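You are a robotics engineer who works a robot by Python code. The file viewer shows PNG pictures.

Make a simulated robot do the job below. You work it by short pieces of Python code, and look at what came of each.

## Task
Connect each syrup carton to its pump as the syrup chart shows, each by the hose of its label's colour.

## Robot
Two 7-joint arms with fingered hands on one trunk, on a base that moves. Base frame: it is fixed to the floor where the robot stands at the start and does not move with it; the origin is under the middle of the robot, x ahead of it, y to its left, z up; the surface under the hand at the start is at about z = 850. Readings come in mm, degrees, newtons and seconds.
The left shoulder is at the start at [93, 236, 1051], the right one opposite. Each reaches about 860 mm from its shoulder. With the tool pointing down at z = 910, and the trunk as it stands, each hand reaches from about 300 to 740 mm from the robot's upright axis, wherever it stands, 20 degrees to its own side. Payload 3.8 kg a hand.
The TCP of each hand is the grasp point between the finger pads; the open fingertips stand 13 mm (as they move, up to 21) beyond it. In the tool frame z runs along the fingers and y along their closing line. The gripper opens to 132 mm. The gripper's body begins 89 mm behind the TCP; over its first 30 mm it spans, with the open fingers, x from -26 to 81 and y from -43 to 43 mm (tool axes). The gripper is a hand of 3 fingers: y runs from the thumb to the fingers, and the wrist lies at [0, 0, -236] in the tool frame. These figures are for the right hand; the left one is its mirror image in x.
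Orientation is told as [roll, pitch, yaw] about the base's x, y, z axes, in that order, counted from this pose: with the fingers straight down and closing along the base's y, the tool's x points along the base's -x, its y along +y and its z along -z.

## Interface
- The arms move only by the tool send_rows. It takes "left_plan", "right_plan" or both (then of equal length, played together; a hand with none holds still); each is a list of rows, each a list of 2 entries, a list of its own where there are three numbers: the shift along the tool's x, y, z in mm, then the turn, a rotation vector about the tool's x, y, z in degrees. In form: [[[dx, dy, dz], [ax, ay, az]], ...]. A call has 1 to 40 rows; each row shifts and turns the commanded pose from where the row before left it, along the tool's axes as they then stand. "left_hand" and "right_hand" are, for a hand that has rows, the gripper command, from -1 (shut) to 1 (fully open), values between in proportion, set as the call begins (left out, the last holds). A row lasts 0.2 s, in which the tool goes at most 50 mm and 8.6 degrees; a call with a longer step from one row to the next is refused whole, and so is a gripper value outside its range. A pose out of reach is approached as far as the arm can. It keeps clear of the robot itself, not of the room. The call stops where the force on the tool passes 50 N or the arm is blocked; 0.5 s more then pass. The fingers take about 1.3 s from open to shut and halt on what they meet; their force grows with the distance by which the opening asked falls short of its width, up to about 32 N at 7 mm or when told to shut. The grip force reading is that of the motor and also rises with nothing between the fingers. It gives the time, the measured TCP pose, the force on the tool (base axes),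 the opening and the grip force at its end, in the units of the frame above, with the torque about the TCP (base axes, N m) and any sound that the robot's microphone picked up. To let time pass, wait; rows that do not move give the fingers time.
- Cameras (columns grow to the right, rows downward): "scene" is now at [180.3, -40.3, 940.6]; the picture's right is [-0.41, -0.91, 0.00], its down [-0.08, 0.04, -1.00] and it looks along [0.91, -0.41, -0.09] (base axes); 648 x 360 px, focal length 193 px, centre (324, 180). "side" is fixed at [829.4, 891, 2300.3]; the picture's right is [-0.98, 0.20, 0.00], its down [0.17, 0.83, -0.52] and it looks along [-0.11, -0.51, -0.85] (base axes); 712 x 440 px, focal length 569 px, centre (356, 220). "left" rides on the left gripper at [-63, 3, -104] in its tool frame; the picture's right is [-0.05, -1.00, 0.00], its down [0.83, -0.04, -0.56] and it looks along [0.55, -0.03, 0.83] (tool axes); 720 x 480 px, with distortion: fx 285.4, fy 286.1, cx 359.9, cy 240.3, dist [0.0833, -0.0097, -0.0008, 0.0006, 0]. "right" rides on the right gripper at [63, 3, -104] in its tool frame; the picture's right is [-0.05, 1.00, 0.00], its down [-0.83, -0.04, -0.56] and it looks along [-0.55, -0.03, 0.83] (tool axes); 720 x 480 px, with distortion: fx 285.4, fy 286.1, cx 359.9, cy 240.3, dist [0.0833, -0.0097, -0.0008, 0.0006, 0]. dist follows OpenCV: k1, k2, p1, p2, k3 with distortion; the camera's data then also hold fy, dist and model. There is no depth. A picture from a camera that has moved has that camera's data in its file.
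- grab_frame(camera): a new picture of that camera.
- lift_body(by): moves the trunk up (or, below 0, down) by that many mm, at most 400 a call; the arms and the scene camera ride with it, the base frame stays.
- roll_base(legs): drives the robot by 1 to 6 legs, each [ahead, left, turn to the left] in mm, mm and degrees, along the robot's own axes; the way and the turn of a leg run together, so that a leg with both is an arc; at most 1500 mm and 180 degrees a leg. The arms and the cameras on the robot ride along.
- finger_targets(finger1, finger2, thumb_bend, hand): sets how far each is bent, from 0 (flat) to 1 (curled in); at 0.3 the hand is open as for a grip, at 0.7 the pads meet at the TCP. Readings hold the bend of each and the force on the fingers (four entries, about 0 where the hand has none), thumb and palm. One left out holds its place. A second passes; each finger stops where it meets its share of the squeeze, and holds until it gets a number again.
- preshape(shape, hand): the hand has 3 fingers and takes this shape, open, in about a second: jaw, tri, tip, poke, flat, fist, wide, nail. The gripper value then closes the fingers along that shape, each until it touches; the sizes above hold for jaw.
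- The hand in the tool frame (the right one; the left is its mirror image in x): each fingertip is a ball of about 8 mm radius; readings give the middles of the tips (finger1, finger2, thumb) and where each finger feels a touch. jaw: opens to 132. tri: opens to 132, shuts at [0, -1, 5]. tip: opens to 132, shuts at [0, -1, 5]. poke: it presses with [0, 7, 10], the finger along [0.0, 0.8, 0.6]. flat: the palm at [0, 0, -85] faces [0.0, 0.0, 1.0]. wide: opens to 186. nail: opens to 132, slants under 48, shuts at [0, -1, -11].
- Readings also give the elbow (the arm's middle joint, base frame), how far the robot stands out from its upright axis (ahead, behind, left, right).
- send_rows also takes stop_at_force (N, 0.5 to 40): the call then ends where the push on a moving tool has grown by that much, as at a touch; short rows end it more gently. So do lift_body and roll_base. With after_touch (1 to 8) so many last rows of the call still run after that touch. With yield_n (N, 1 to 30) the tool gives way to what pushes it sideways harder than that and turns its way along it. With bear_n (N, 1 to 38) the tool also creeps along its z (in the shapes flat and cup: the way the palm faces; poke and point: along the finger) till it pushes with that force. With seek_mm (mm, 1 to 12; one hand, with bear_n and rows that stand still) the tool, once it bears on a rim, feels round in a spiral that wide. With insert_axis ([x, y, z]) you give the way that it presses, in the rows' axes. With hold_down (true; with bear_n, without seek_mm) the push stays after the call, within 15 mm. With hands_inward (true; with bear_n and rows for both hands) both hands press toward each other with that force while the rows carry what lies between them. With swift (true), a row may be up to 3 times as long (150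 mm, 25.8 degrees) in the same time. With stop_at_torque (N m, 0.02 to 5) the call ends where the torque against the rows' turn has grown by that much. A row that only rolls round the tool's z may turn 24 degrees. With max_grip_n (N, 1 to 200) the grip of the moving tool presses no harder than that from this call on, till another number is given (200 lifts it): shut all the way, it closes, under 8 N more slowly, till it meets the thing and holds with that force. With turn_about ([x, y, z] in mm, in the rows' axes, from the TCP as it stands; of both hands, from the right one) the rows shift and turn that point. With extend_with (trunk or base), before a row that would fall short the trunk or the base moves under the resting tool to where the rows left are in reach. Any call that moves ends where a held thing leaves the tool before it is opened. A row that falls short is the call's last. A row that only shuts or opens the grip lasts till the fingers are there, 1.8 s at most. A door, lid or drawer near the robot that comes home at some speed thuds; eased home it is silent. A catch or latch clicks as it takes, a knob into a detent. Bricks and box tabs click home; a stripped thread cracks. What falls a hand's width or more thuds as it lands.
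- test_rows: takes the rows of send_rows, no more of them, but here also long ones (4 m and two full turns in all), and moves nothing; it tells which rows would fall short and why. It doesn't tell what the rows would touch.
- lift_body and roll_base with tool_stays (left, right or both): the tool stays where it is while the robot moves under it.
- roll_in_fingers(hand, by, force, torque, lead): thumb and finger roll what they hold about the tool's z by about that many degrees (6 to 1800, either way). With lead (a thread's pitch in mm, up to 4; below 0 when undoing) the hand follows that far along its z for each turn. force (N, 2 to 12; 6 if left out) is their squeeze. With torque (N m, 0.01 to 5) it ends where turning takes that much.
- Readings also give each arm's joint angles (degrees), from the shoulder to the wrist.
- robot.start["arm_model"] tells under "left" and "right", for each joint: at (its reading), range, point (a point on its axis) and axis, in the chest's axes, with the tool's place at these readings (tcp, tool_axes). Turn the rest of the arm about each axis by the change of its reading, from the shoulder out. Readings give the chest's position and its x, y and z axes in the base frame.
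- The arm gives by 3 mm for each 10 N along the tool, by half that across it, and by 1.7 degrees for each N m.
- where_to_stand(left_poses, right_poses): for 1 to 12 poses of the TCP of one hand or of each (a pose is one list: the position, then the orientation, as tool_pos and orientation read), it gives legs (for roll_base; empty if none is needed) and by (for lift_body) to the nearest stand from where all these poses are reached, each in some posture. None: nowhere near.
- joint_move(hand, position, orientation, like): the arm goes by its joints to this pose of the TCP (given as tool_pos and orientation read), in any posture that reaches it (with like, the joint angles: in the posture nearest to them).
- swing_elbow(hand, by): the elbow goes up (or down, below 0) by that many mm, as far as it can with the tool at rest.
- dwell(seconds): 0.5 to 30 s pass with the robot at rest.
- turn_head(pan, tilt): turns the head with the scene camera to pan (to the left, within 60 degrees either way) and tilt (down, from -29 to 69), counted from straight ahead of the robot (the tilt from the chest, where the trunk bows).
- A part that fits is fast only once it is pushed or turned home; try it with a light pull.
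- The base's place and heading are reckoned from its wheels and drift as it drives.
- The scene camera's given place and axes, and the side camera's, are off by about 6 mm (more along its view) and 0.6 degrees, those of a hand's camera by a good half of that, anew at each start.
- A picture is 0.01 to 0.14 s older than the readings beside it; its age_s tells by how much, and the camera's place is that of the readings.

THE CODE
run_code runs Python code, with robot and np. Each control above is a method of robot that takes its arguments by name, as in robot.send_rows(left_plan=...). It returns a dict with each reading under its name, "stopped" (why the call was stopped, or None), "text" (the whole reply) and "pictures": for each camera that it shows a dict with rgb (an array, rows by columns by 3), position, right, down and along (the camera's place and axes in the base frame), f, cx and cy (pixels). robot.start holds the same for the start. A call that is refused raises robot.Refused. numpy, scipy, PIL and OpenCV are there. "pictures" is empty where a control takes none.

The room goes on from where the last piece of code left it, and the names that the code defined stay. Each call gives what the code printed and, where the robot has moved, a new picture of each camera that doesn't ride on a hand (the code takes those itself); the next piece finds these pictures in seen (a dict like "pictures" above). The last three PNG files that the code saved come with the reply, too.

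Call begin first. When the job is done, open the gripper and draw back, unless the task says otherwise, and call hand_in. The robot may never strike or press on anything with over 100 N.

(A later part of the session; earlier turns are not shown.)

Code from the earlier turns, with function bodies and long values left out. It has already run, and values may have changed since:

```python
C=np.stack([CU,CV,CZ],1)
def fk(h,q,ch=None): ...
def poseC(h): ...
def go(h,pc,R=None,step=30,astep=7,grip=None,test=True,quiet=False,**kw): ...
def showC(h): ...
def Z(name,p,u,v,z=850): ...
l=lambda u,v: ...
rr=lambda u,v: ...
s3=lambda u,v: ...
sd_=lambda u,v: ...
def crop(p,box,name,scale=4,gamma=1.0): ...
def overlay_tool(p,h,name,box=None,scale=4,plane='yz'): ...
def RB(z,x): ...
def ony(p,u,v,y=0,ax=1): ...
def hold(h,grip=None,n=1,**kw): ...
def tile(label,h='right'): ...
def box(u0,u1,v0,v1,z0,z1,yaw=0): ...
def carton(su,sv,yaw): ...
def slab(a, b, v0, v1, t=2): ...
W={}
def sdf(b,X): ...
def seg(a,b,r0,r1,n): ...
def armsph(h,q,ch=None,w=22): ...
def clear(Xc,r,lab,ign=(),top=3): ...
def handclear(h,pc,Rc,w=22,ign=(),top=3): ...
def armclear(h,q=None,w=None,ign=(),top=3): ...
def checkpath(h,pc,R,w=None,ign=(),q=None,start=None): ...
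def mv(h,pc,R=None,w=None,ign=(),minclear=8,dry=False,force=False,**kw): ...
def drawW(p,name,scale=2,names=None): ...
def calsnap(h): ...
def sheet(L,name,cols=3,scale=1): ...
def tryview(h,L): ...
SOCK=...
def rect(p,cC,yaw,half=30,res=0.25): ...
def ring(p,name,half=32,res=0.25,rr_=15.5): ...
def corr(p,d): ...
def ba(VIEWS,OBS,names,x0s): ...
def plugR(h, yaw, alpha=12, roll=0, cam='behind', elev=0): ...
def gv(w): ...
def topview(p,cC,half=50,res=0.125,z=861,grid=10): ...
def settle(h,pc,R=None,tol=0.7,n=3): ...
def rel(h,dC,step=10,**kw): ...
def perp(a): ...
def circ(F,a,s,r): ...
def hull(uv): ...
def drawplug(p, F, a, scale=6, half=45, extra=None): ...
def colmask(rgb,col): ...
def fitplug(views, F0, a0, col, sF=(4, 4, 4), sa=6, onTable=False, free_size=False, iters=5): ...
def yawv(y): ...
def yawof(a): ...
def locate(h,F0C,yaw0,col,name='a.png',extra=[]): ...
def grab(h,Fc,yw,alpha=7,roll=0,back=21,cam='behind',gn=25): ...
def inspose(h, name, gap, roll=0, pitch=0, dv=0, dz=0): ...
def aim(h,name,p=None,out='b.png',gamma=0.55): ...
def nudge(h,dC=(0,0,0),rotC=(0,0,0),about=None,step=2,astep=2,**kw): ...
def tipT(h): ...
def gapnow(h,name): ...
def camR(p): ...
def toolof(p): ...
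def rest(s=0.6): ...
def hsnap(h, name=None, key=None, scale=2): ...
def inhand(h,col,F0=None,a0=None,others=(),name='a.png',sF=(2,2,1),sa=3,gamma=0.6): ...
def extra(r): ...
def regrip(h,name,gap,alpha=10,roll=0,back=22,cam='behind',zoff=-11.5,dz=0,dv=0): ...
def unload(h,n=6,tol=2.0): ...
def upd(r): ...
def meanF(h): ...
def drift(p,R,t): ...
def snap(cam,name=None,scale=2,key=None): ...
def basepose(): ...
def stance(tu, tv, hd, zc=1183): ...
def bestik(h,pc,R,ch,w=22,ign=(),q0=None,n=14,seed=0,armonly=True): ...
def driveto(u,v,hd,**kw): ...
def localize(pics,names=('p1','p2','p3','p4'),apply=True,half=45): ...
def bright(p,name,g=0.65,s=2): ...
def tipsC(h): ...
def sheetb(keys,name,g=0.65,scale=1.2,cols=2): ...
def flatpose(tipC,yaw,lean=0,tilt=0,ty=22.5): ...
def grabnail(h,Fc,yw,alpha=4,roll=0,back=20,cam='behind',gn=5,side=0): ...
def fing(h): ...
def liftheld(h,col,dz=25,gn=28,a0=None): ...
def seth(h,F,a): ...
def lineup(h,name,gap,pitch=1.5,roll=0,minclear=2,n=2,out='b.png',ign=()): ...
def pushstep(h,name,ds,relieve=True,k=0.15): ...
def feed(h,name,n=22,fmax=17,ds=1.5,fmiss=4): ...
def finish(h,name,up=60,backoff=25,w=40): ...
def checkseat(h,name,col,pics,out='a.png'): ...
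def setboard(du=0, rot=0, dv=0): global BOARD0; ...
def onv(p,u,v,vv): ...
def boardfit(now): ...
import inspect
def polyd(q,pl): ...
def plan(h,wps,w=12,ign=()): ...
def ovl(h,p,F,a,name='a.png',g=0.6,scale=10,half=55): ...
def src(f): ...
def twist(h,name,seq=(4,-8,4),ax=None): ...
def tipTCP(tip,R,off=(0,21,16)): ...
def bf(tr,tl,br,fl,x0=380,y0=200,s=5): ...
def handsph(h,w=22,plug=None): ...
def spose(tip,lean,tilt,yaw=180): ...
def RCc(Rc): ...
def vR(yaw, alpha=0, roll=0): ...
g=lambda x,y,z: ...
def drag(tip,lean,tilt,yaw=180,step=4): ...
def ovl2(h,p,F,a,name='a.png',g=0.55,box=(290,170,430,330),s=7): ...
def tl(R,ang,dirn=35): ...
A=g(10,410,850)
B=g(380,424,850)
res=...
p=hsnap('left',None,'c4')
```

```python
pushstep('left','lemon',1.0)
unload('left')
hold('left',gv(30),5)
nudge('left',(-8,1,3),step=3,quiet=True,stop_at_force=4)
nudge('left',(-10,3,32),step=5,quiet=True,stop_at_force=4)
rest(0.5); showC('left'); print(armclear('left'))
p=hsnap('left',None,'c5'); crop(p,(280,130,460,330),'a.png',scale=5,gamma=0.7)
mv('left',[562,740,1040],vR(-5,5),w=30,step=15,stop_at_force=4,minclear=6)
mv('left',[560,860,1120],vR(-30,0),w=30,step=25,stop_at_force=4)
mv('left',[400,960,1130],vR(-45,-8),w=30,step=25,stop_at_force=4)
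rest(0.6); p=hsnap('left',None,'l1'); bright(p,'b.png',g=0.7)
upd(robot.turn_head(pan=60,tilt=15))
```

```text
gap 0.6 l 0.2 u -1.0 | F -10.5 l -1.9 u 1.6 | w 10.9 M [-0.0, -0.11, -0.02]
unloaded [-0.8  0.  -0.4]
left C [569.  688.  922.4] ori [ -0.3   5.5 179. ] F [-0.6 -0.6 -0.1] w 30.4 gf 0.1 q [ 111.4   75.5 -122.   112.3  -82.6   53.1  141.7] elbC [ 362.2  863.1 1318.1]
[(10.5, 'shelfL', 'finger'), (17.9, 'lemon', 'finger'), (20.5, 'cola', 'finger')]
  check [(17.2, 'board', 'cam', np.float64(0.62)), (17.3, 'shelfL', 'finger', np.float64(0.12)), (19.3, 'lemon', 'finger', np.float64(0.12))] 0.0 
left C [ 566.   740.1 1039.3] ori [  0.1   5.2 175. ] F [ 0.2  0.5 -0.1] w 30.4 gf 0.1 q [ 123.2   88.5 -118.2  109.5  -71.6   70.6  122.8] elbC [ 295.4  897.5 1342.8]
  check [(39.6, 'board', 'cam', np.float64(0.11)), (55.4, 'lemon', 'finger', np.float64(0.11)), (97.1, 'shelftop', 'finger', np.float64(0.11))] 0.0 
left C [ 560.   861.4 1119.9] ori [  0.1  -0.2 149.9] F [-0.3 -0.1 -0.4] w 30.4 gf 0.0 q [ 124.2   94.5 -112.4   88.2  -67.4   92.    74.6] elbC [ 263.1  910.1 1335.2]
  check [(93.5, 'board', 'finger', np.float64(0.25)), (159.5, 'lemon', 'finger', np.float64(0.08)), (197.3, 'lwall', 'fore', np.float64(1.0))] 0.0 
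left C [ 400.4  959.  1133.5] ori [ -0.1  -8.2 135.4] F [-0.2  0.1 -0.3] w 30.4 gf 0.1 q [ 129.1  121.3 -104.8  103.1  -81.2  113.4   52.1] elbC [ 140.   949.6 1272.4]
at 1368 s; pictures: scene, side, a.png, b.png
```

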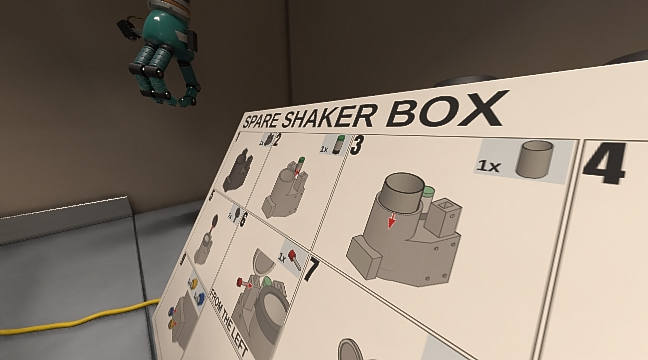

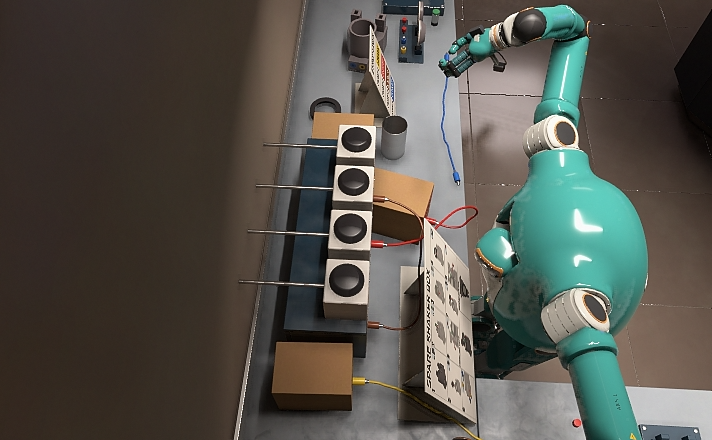

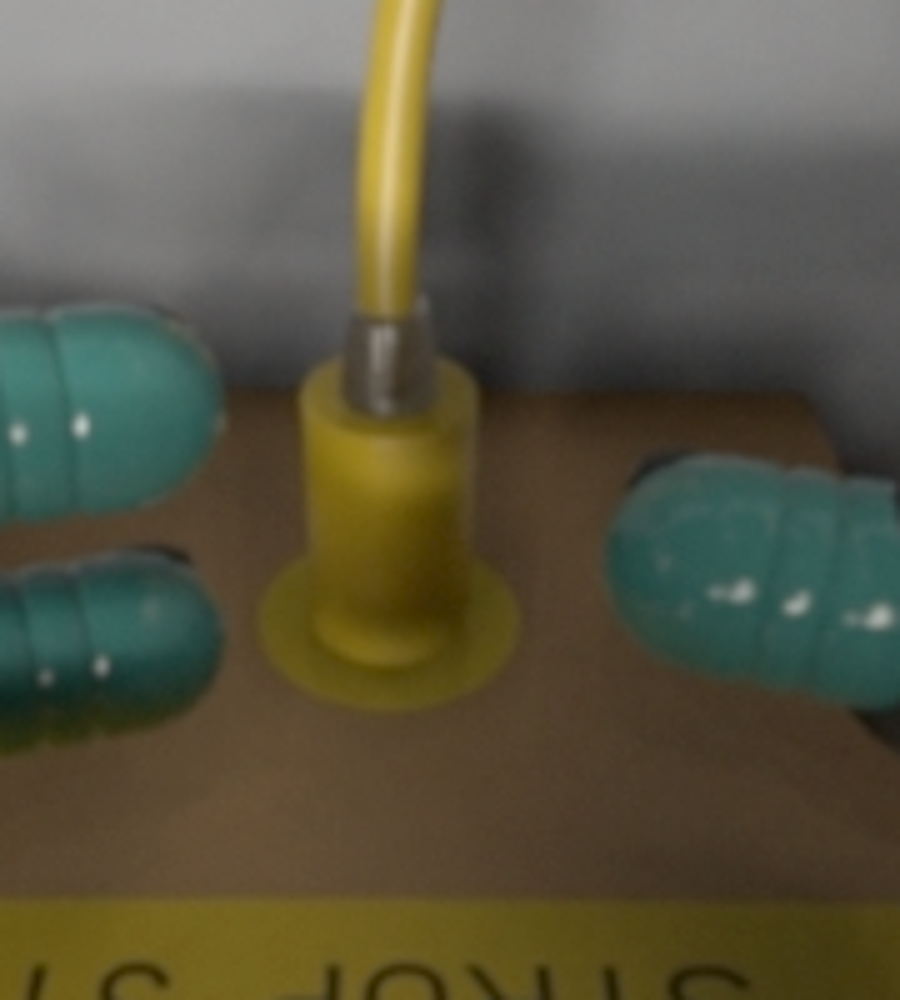

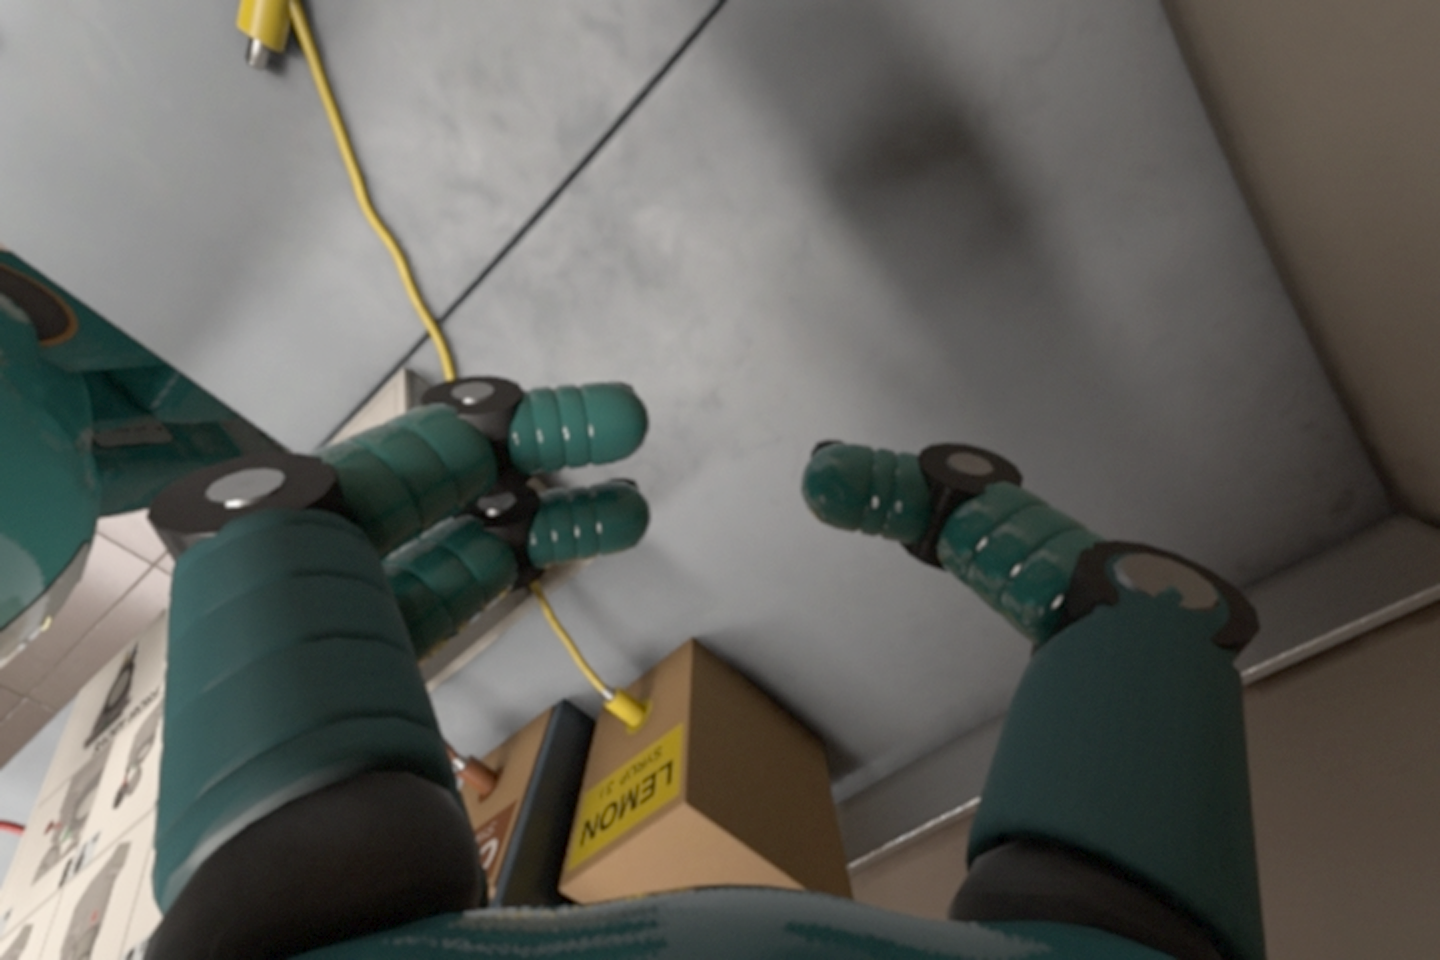

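```python
print('tip',g(255,66,858.5),'front',g(260,45,858.5),[g(x,y,853).tolist() for x,y in [(298,12),(330,110),(365,200),(400,260),(437,330)]])
r=mv('left',[290,930,1050],vR(-55,-12),w=30,step=25,stop_at_force=4)
rest(0.6); p=hsnap('left',None,'l1'); bright(p,'b.png',g=0.7)
```

```text
tip [158.8 842.9 858.5] front [156.1 853.2 858.5] [[158.6, 878.8, 853.0], [190.5, 853.2, 853.0], [226.5, 828.6, 853.0], [258.2, 815.6, 853.0], [298.2, 796.8, 853.0]]
  check [(137.1, 'sidestuff', 'finger', np.float64(1.0)), (166.9, 'board', 'finger', np.float64(0.11)), (199.7, 'lwall', 'fore', np.float64(0.11))] 0.0 
left C [ 288.5  929.4 1051.7] ori [ -0.1 -11.7 125.1] F [0.2 0.1 0.1] w 30.4 gf 0.0 q [105.2 142.2 -95.2 131.7 -83.8 100.9  45.4] elbC [  17.3  919.  1260.2]
at 1376 s; pictures: scene, side, b.png
```

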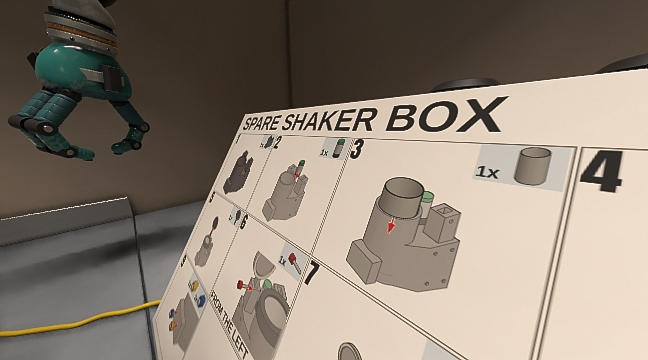

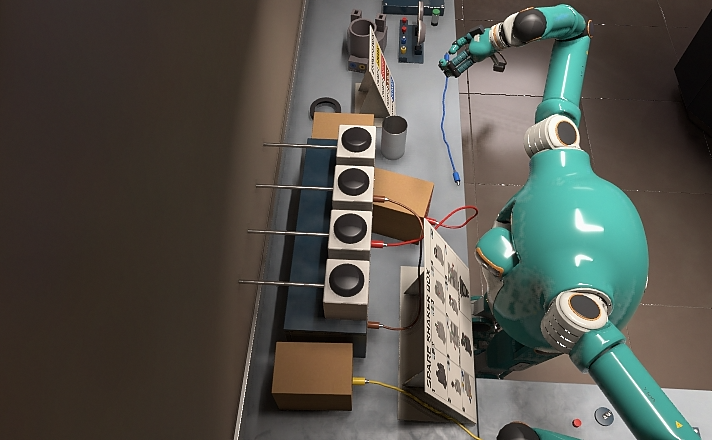

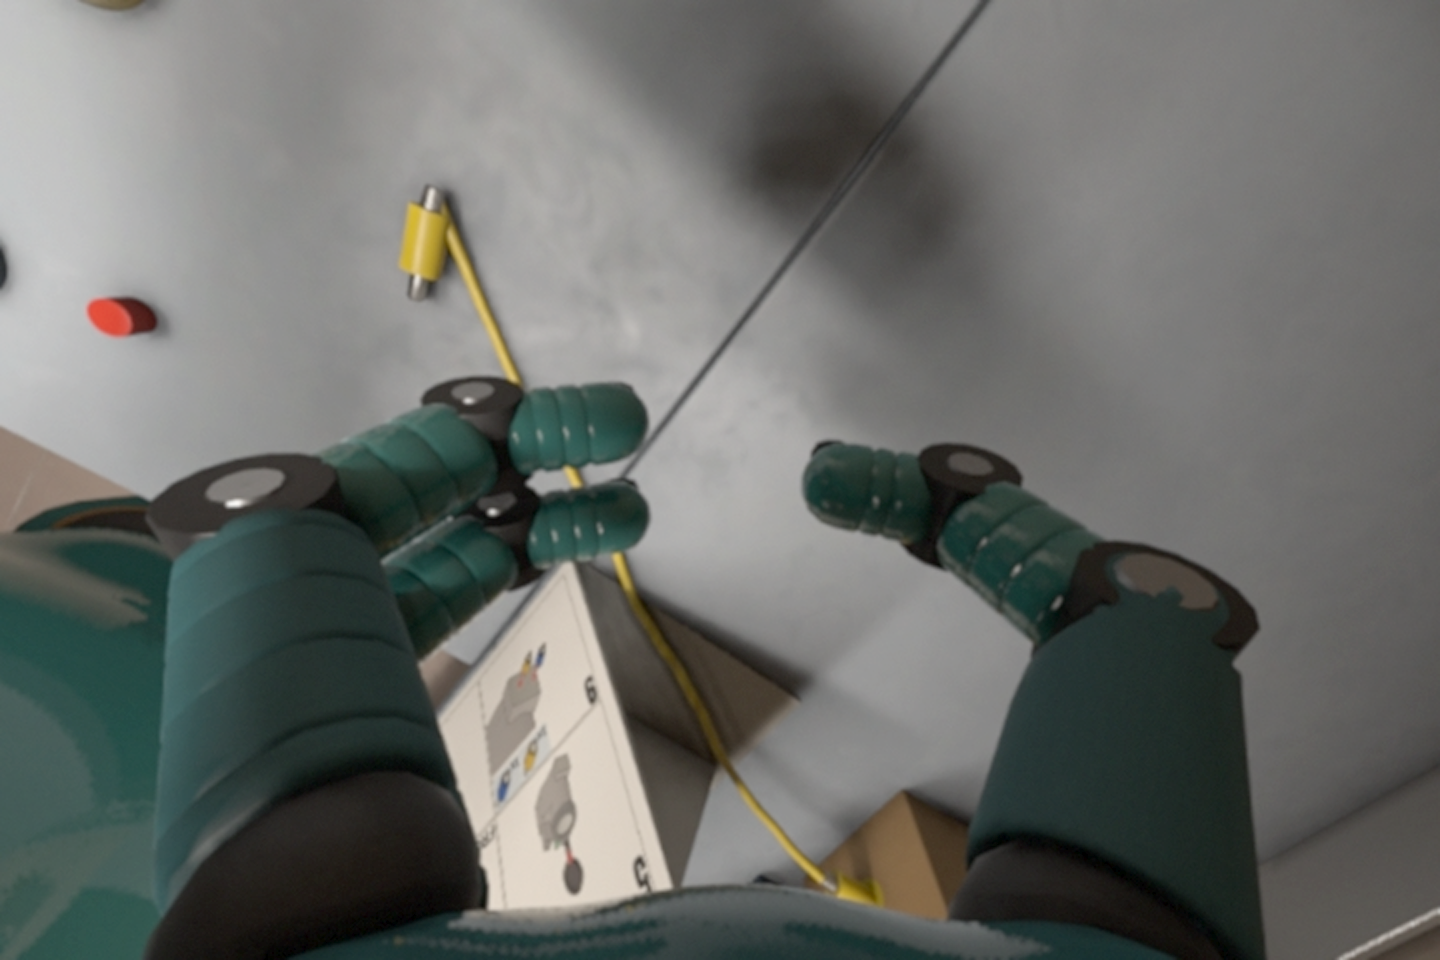

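```python
print('cap',g(130,316,856),'wheel edge',g(110,8,855),'plug rear',g(435,187,858.5),'front',g(421,278,858.5),'tip',g(417,299,858.5))
mv('left',[330,900,1120],vR(-55,-5),w=30,step=25,quiet=True)
r=robot.roll_base(legs=[[-170,-20,0]],tool_stays='left'); upd(r); print(r['stopped'],basepose()); showC('left')
upd(robot.turn_head(pan=60,tilt=15)); s=snap('scene','a.png',2,'s1')
```

```text
cap [ 57.6 750.2 856. ] wheel edge [ 15.7 870.1 855. ] plug rear [143.3 895.3 858.5] front [155.8 854.7 858.5] tip [158.7 844.4 858.5]
None (np.float64(-39.08193736225994), np.float64(383.1403733872939), np.float64(-1.7231160745326202))
left C [ 329.1  896.3 1118.6] ori [  0.   -5.4 125. ] F [-0.5  0.1  0.1] w 30.4 gf 0.0 q [ 95.7 104.8 -78.1  94.7 -75.6 102.4  47.8] elbC [  49.   920.3 1303. ]
at 1382 s; pictures: scene, side, a.png
```

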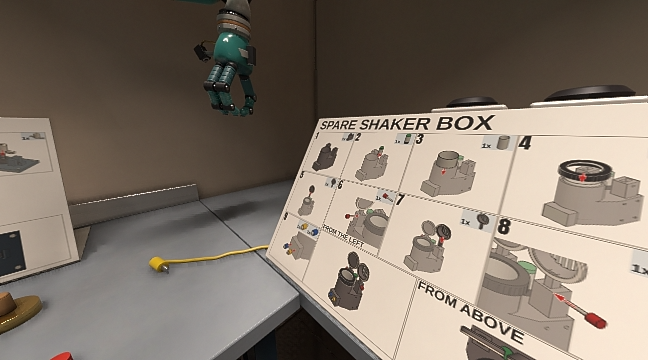

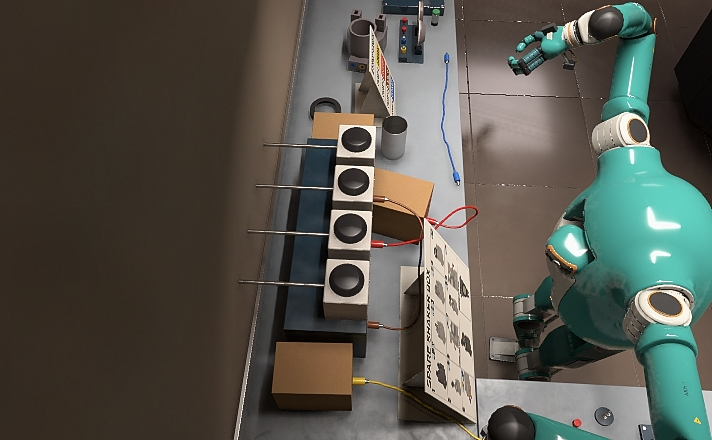

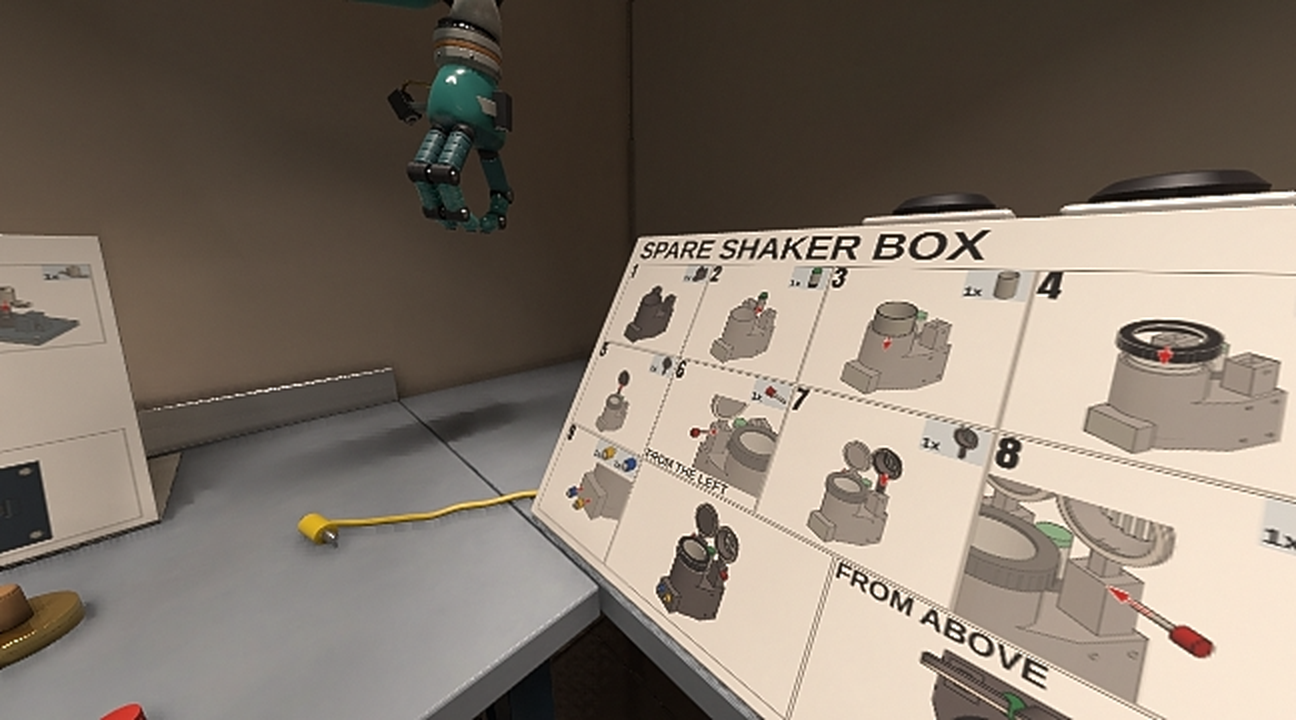

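```python
p=s
print('foot',g(160,522,850),g(2,566,850),'base back',g(181,452,850),'wheel',g(84,608,858),g(2,665,850),'cap',g(122,708,862))
for z in (1100,1110,1120): print(z,g(98,237,z))
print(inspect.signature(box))
```

```text
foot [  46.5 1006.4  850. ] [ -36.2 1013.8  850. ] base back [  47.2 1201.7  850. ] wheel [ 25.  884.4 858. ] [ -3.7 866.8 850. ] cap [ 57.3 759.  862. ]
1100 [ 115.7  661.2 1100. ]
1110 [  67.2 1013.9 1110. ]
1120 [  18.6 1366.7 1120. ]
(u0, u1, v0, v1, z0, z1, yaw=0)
at 1382 s; pictures: none, as the robot has not moved
```

```python
W['sidestuff']=box(-700,30,715,1005,850,915); W['cap']=box(42,72,735,775,850,868); W['board2']=box(-450,50,1005,1205,850,1115)
mv('left',[190,900,1040],vR(-72,0),w=30,step=25)
mv('left',[148,878,900],vR(-73,3),w=30,step=20,stop_at_force=4)
rest(0.8)
Fc,yw=locate('left',np.array([155,857,858.7]),-73,'yellow',name='b.png')
```

```text
check [(112.3, 'board2', 'cam', np.float64(1.0)), (164.2, 'board', 'finger', np.float64(0.1)), (171.9, 'sidestuff', 'finger', np.float64(1.0))] 0.0 
left C [ 187.9  900.5 1045.2] ori [ -0.8   0.4 108.1] F [0.  0.4 0.2] w 30.4 gf 0.1 q [ 90.6 134.5 -88.2 122.1 -72.4  83.6  24.9] elbC [-114.3  910.1 1300.5]
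  check [(52.3, 'sidectr', 'finger', np.float64(1.0)), (56.6, 'sidestuff', 'finger', np.float64(1.0)), (75.6, 'board2', 'cam', np.float64(1.0))] 0.0 
left C [147.5 876.4 899.1] ori [ -0.1   2.8 107.1] F [-0.1 -0.  -0.9] w 30.4 gf 0.1 q [  82.2  132.1 -111.4  130.2  -86.5   54.5   27.6] elbC [-104.6  908.5 1300.6]
fit n [45] rms 0.48 sd [0.1 0.2 0.1 0.5 0.2] L,r 30.0 8.39
plug front [151.9 856.2 858.7] yaw -74.0
at 1393 s; pictures: scene, side, b.png
```

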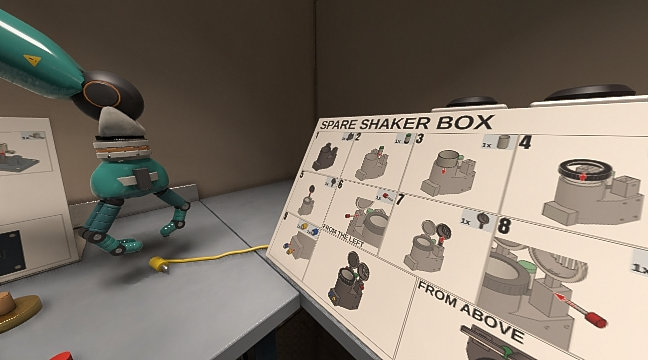

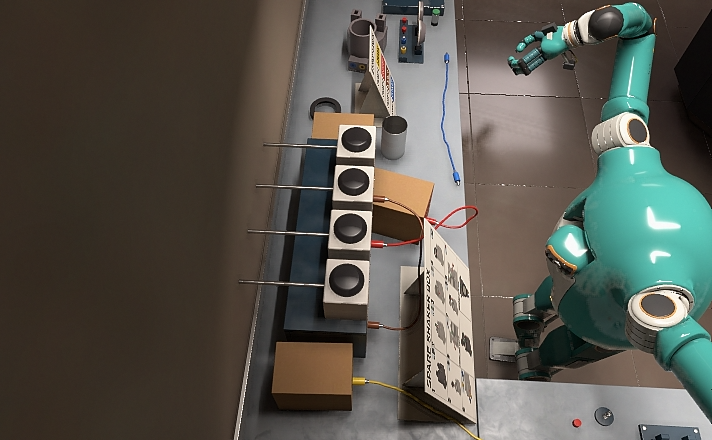

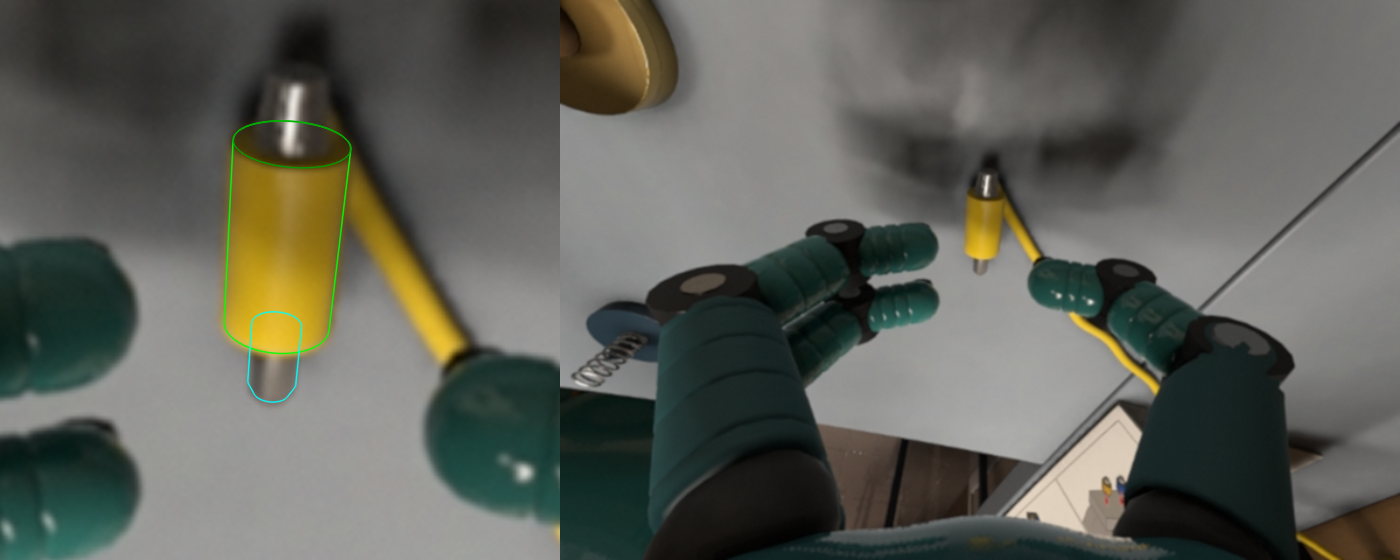

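```python
showC('left'); showC('right'); print(basepose())
p=hsnap('left','l.png','l0')
d=snap('side','s.png',2,'s0')
import inspect
print(W)
print(Fc,yw)
```

```text
left C [147.4 876.5 899.1] ori [ -0.1   2.8 107.1] F [-0.4  0.1 -0.1] w 30.4 gf 0.1 q [  82.2  132.1 -111.4  130.2  -86.5   54.5   27.6] elbC [-104.6  908.5 1300.6]
right C [ 235.3  -35.2 1287.1] ori [  0.9 -47.  -21.5] F [ 0.3  0.3 -0.8] w 38.2 gf 0.2 q [120.8 125.6 -58.6 136.2 101.4 -95.9 -32.9] elbC [ -99.7 -152.9 1282.9]
(np.float64(-39.17897668736823), np.float64(383.1162203464392), np.float64(-1.7231160745326202))
{'counter': (array([ 583.5, -375. ,  832.5]), array([[1., 0., 0.],
       [0., 1., 0.],
       [0., 0., 1.]]), array([ 290.5, 1625. ,   17.5])), 'sidectr': (array([-425. ,  947.5,  832.5]), array([[1., 0., 0.],
       [0., 1., 0.],
       [0., 0., 1.]]), array([718. , 302.5,  17.5])), 'sidestuff': (array([-335. ,  860. ,  882.5]), array([[1., 0., 0.],
       [0., 1., 0.],
       [0., 0., 1.]]), array([365. , 145. ,  32.5])), 'splash': (array([ 873.5, -375. ,  878. ]), array([[1., 0., 0.],
       [0., 1., 0.],
       [0., 0., 1.]]), array([   8.5, 1625. ,   28. ])), 'wall': (array([ 937.5, -350. , 1250. ]), array([[1., 0., 0.],
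       [0., 1., 0.],
       [0., 0., 1.]]), array([  63.5, 1650. , 1250. ])), 'shelftop': (array([ 671. ,  320.5, 1023. ]), array([[1., 0., 0.],
       [0., 1., 0.],
       [0., 0., 1.]]), array([ 97. , 285.5,   7. ])), 'shelfR': (array([671.,  40., 935.]), array([[1., 0., 0.],
       [0., 1., 0.],
       [0., 0., 1.]]), array([97.,  5., 85.])), 'shelfL': (array([671. , 601.5, 935. ]), array([[1., 0., 0.],
       [0., 1., 0.],
       [0., 0., 1.]]), array([97. ,  4.5, 85. ])), 'shelfB': (array([763. , 320.5, 935. ]), array([[1., 0., 0.],
       [0., 1., 0.],
       [0., 0., 1.]]), array([  5. , 285.5,  85. ])), 'pump1': (array([ 625.5,  525. , 1081. ]), array([[1., 0., 0.],
       [0., 1., 0.],
       [0., 0., 1.]]), array([48.5, 53. , 53. ])), 'dome1': (array([ 625.5,  525. , 1143. ]), array([[1., 0., 0.],
       [0., 1., 0.],
       [0., 0., 1.]]), array([35.5, 35. ,  9. ])), 'pipe1': (array([ 774.,  525., 1105.]), array([[1., 0., 0.],
       [0., 1., 0.],
       [0., 0., 1.]]), array([100.,   4.,   4.])), 'pump2': (array([ 625.5,  390. , 1081. ]), array([[1., 0., 0.],
       [0., 1., 0.],
       [0., 0., 1.]]), array([48.5, 53. , 53. ])), 'dome2': (array([ 625.5,  390. , 1143. ]), array([[1., 0., 0.],
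       [0., 1., 0.],
       [0., 0., 1.]]), array([35.5, 35. ,  9. ])), 'pipe2': (array([ 774.,  390., 1105.]), array([[1., 0., 0.],
       [0., 1., 0.],
       [0., 0., 1.]]), array([100.,   4.,   4.])), 'pump3': (array([ 625.5,  255. , 1081. ]), array([[1., 0., 0.],
       [0., 1., 0.],
       [0., 0., 1.]]), array([48.5, 53. , 53. ])), 'dome3': (array([ 625.5,  255. , 1143. ]), array([[1., 0., 0.],
       [0., 1., 0.],
       [0., 0., 1.]]), array([35.5, 35. ,  9. ])), 'pipe3': (array([ 774.,  255., 1105.]), array([[1., 0., 0.],
       [0., 1., 0.],
       [0., 0., 1.]]), array([100.,   4.,   4.])), 'pump4': (array([ 625.5,  120. , 1081. ]), array([[1., 0., 0.],
       [0., 1., 0.],
       [0., 0., 1.]]), array([48.5, 53. , 53. ])), 'dome4': (array([ 625.5,  120. , 1143. ]), array([[1., 0., 0.],
       [0., 1., 0.],
       [0., 0., 1.]]), array([35.5, 35. ,  9. ])), 'pipe4': (array([ 774.,  120., 1105.]), array([[1., 0., 0.],
       [0., 1., 0.],
       [0., 0., 1.]]), array([100.,   4.,   4.])), 'cola': (array([667. , 536. , 927.5]), array([[1., 0., 0.],
       [0., 1., 0.],
       [0., 0., 1.]]), array([90. , 60. , 77.5])), 'lemon': (array([696. , 689.5, 927.5]), array([[ 1., -0.,  0.],
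       [ 0.,  1.,  0.],
       [ 0.,  0.,  1.]]), array([90. , 60. , 77.5])), 'tonic': (array([674.7, -29. , 927.5]), array([[1., 0., 0.],
       [0., 1., 0.],
       [0., 0., 1.]]), array([90. , 60. , 77.5])), 'cherry': (array([508.5, 188. , 927.5]), array([[ 1. ,  0.3,  0. ],
       [-0.3,  1. , -0. ],
       [-0. ,  0. ,  1. ]]), array([90. , 60. , 77.5])), 'board': (array([371.7, 545.8, 982. ]), array([[ 0.5,  0. , -0.9],
       [-0. ,  1. ,  0. ],
       [ 0.9,  0. ,  0.5]]), array([152.8, 211. ,   2. ])), 'boardbase': (array([391.2, 544.8, 851.5]), array([[ 1.,  0.,  0.],
       [-0.,  1.,  0.],
       [ 0.,  0.,  1.]]), array([ 97.5, 210. ,   1.5])), 'ribR': (array([444.6, 420.7, 953.5]), array([[-0.3,  0. , -1. ],
       [ 0. ,  1. ,  0. ],
       [ 1. ,  0. , -0.3]]), array([106.7,   2. ,   1. ])), 'rib2R': (array([389.6, 419.8, 907.5]), array([[ 1.,  0.,  0.],
       [-0.,  1.,  0.],
       [ 0.,  0.,  1.]]), array([35. ,  2. , 57.5])), 'ribL': (array([444.9, 671.7, 953.5]), array([[-0.3,  0. , -1. ],
       [ 0. ,  1. ,  0. ],
       [ 1. ,  0. , -0.3]]), array([106.7,   2. ,   1. ])), 'rib2L': (array([389.9, 670.8, 907.5]), array([[ 1.,  0.,  0.],
       [-0.,  1.,  0.],
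       [ 0.,  0.,  1.]]), array([35. ,  2. , 57.5])), 'schart': (array([ 561. , -269. ,  976.5]), array([[ 0.3,  0. , -0.9],
       [ 0. ,  1. ,  0. ],
       [ 0.9,  0. ,  0.3]]), array([134.3, 101. ,   2. ])), 'schartback': (array([ 607., -270.,  905.]), array([[1., 0., 0.],
       [0., 1., 0.],
       [0., 0., 1.]]), array([47., 75., 55.])), 'cup': (array([520., -73., 915.]), array([[1., 0., 0.],
       [0., 1., 0.],
       [0., 0., 1.]]), array([38., 38., 65.])), 'ring': (array([ 745., -215.,  861.]), array([[1., 0., 0.],
       [0., 1., 0.],
       [0., 0., 1.]]), array([45., 45., 11.])), 'stuffR': (array([ 455., -635.,  930.]), array([[1., 0., 0.],
       [0., 1., 0.],
       [0., 0., 1.]]), array([ 65., 165.,  80.])), 'stuffR2': (array([ 640., -540.,  925.]), array([[1., 0., 0.],
       [0., 1., 0.],
       [0., 0., 1.]]), array([ 80., 140.,  75.])), 'lwall': (array([-300., 1306., 1250.]), array([[1., 0., 0.],
       [0., 1., 0.],
       [0., 0., 1.]]), array([1200.,   94., 1250.])), 'cap': (array([ 57., 755., 859.]), array([[1., 0., 0.],
       [0., 1., 0.],
       [0., 0., 1.]]), array([15., 20.,  9.])), 'board2': (array([-200. , 1105. ,  982.5]), array([[1., 0., 0.],
       [0., 1., 0.],
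       [0., 0., 1.]]), array([250. , 100. , 132.5]))}
[151.9 856.2 858.7] -73.9851778091711
at 1393 s; pictures: l.png, s.png
```

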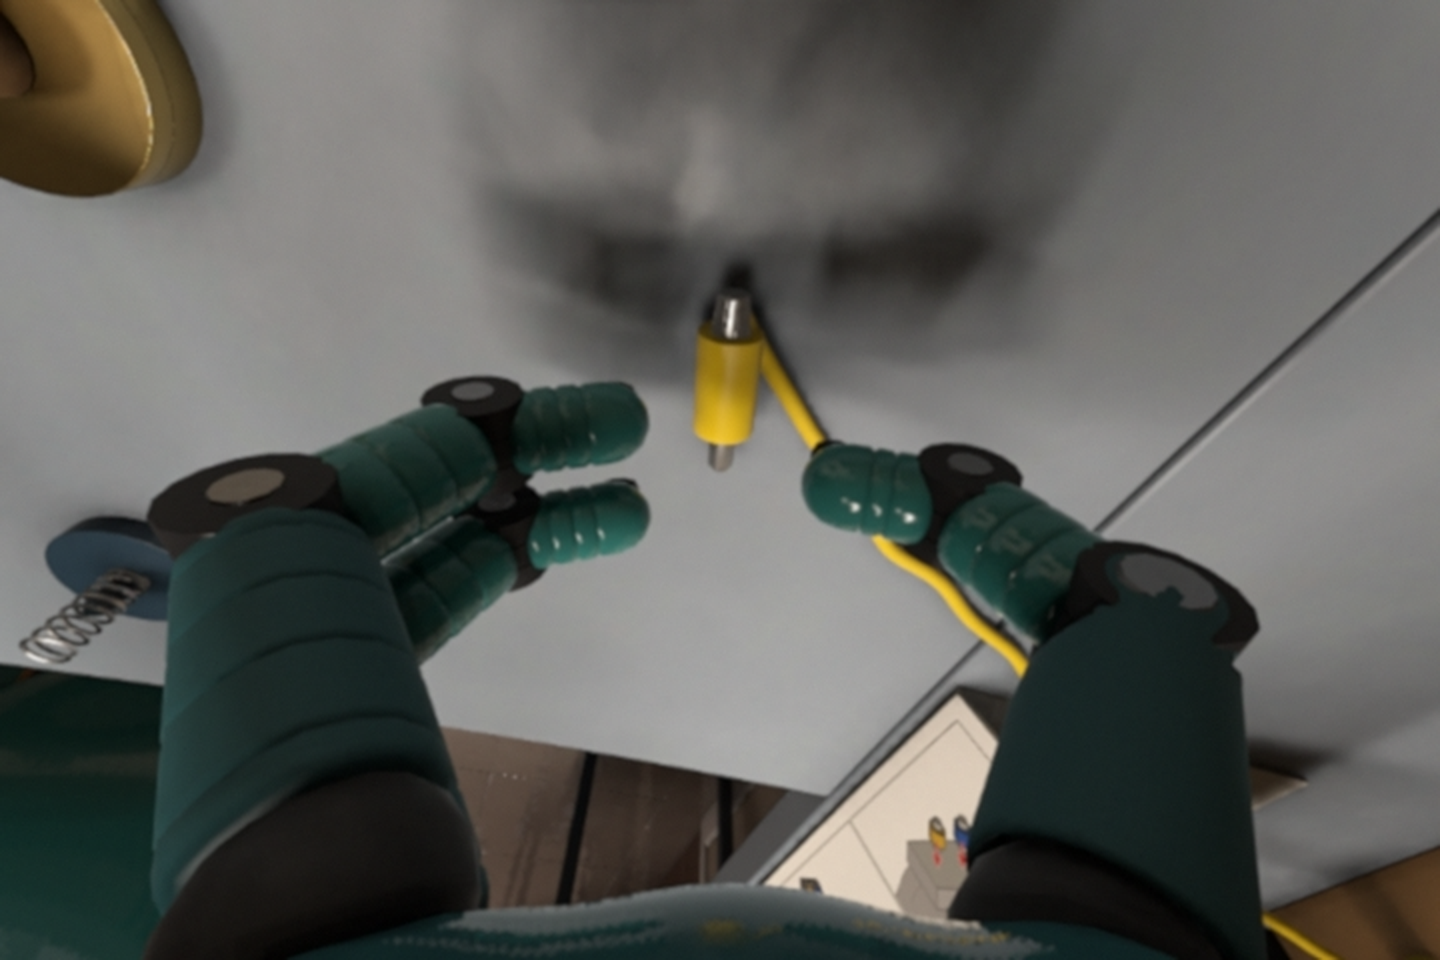

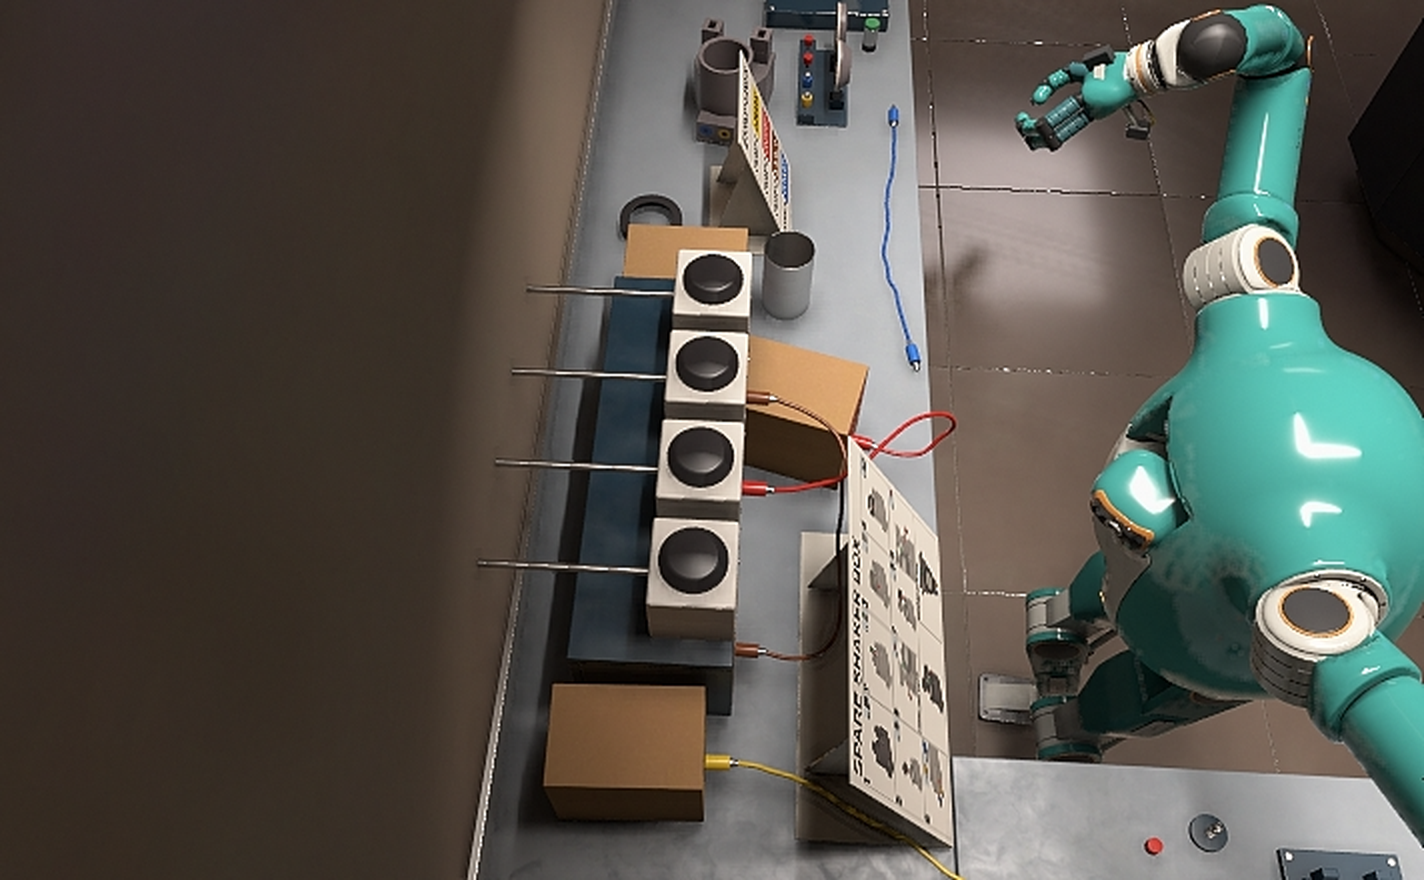

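```python
R=vR(-74,3)
dv=np.array([np.cos(np.radians(yw)),np.sin(np.radians(yw)),0])
yC=C.T@R[:,1] if False else None
print(C, R)
src(grabnail)
src(nudge)
print(tipsC('left'))
```

```text
[[ 1.   0.3  0. ]
 [-0.3  1.   0. ]
 [ 0.   0.   1. ]] [[ 0.  -1.   0. ]
 [-1.  -0.  -0.1]
 [ 0.1 -0.  -1. ]]
plugR + NULL h, yw alpha, roll cam Rp toC + NULL Rp None None 2 BINARY_SUBSCR zc Fc, back yawv + NULL yw * - 11.5 zc * + side yawv + NULL yw 90 + * + tgt 872 tgt 2 go + NULL h, tgt Rp False 6 6 True ('test', 'step', 'stop_at_force', 'quiet' rest + NULL 0.5 858 tgt 2 go + NULL h, tgt Rp False 3 6 True ('test', 'step', 'stop_at_force', 'quiet' rest + NULL 0.5 showC + NULL h poseC + NULL h 0 BINARY_SUBSCR p 850.5 tgt 2 go + NULL h, tgt 0.6 * np r_ p None 2 BINARY_SLICE 850.5 BINARY_SUBSCR 0.4 * + Rp False 2 5 True ('test', 'step', 'stop_at_force', 'quiet' hold + NULL h None 6 3 ('bear_n', showC + NULL h fing + NULL h hold + NULL h -1 8 gn 3 ('max_grip_n', 'bear_n' showC + NULL h fing + NULL h None
poseC + NULL h p, R np array + NULL|self dC float dC np array + NULL|self rotC float rv Rot from_rotvec + NULL|self rv True ('degrees', as_matrix + NULL|self R @ Rn p, dC + about to L1 R, Rn - about @ to L2 0 + pn go + NULL h, pn C Rn @ step, astep False ('step', 'astep', 'test' kw RETURN_VALUE
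[[121.4 882.2 910.4]
 [128.4 858.9 911.4]
 [170.3 883.5 911.8]]
at 1393 s; pictures: none, as the robot has not moved
```

```python
R=vR(-74,3)
yC=C@R[:,1]
tgt=Fc-17*yawv(yw)-2.4*yC; print(tgt,yC)
hold('left',gv(25),4)
tgt[2]=875
go('left',tgt,R,test=False,step=8,stop_at_force=6,quiet=True)
tgt[2]=855.5
go('left',tgt,R,test=False,step=3,stop_at_force=4,quiet=True)
rest(0.5); showC('left'); print(tipsC('left')); fing('left')
p=hsnap('left','l.png','l0')
```

```text
[149.5 872.  858.7] [-1.   0.2 -0. ]
left C [150.5 873.1 855.6] ori [  0.3   3.  105.9] F [ 0.3  0.5 -0.2] w 23.9 gf 0.0 q [  81.3  125.3 -119.2  127.7  -91.7   46.1   30.7] elbC [ -67.6  926.7 1298.3]
[[127.6 879.4 866.5]
 [134.6 856.4 866.8]
 [170.7 879.4 868. ]]
  tips [[-11.7, 20.4, -11.4], [12.3, 19.9, -10.5], [0.2, -21.1, -12.5]] ff [0.0, 0.0, 0.0, 0.0, 0.0, 0.0] touch [[-9.9, 8.7, -11.7], [11.6, 6.8, -11.2], [0.3, -9.3, -12.1]] w 23.9 gf 0.0 M [0.0, -0.01, -0.01]
at 1399 s; pictures: scene, side, l.png
```

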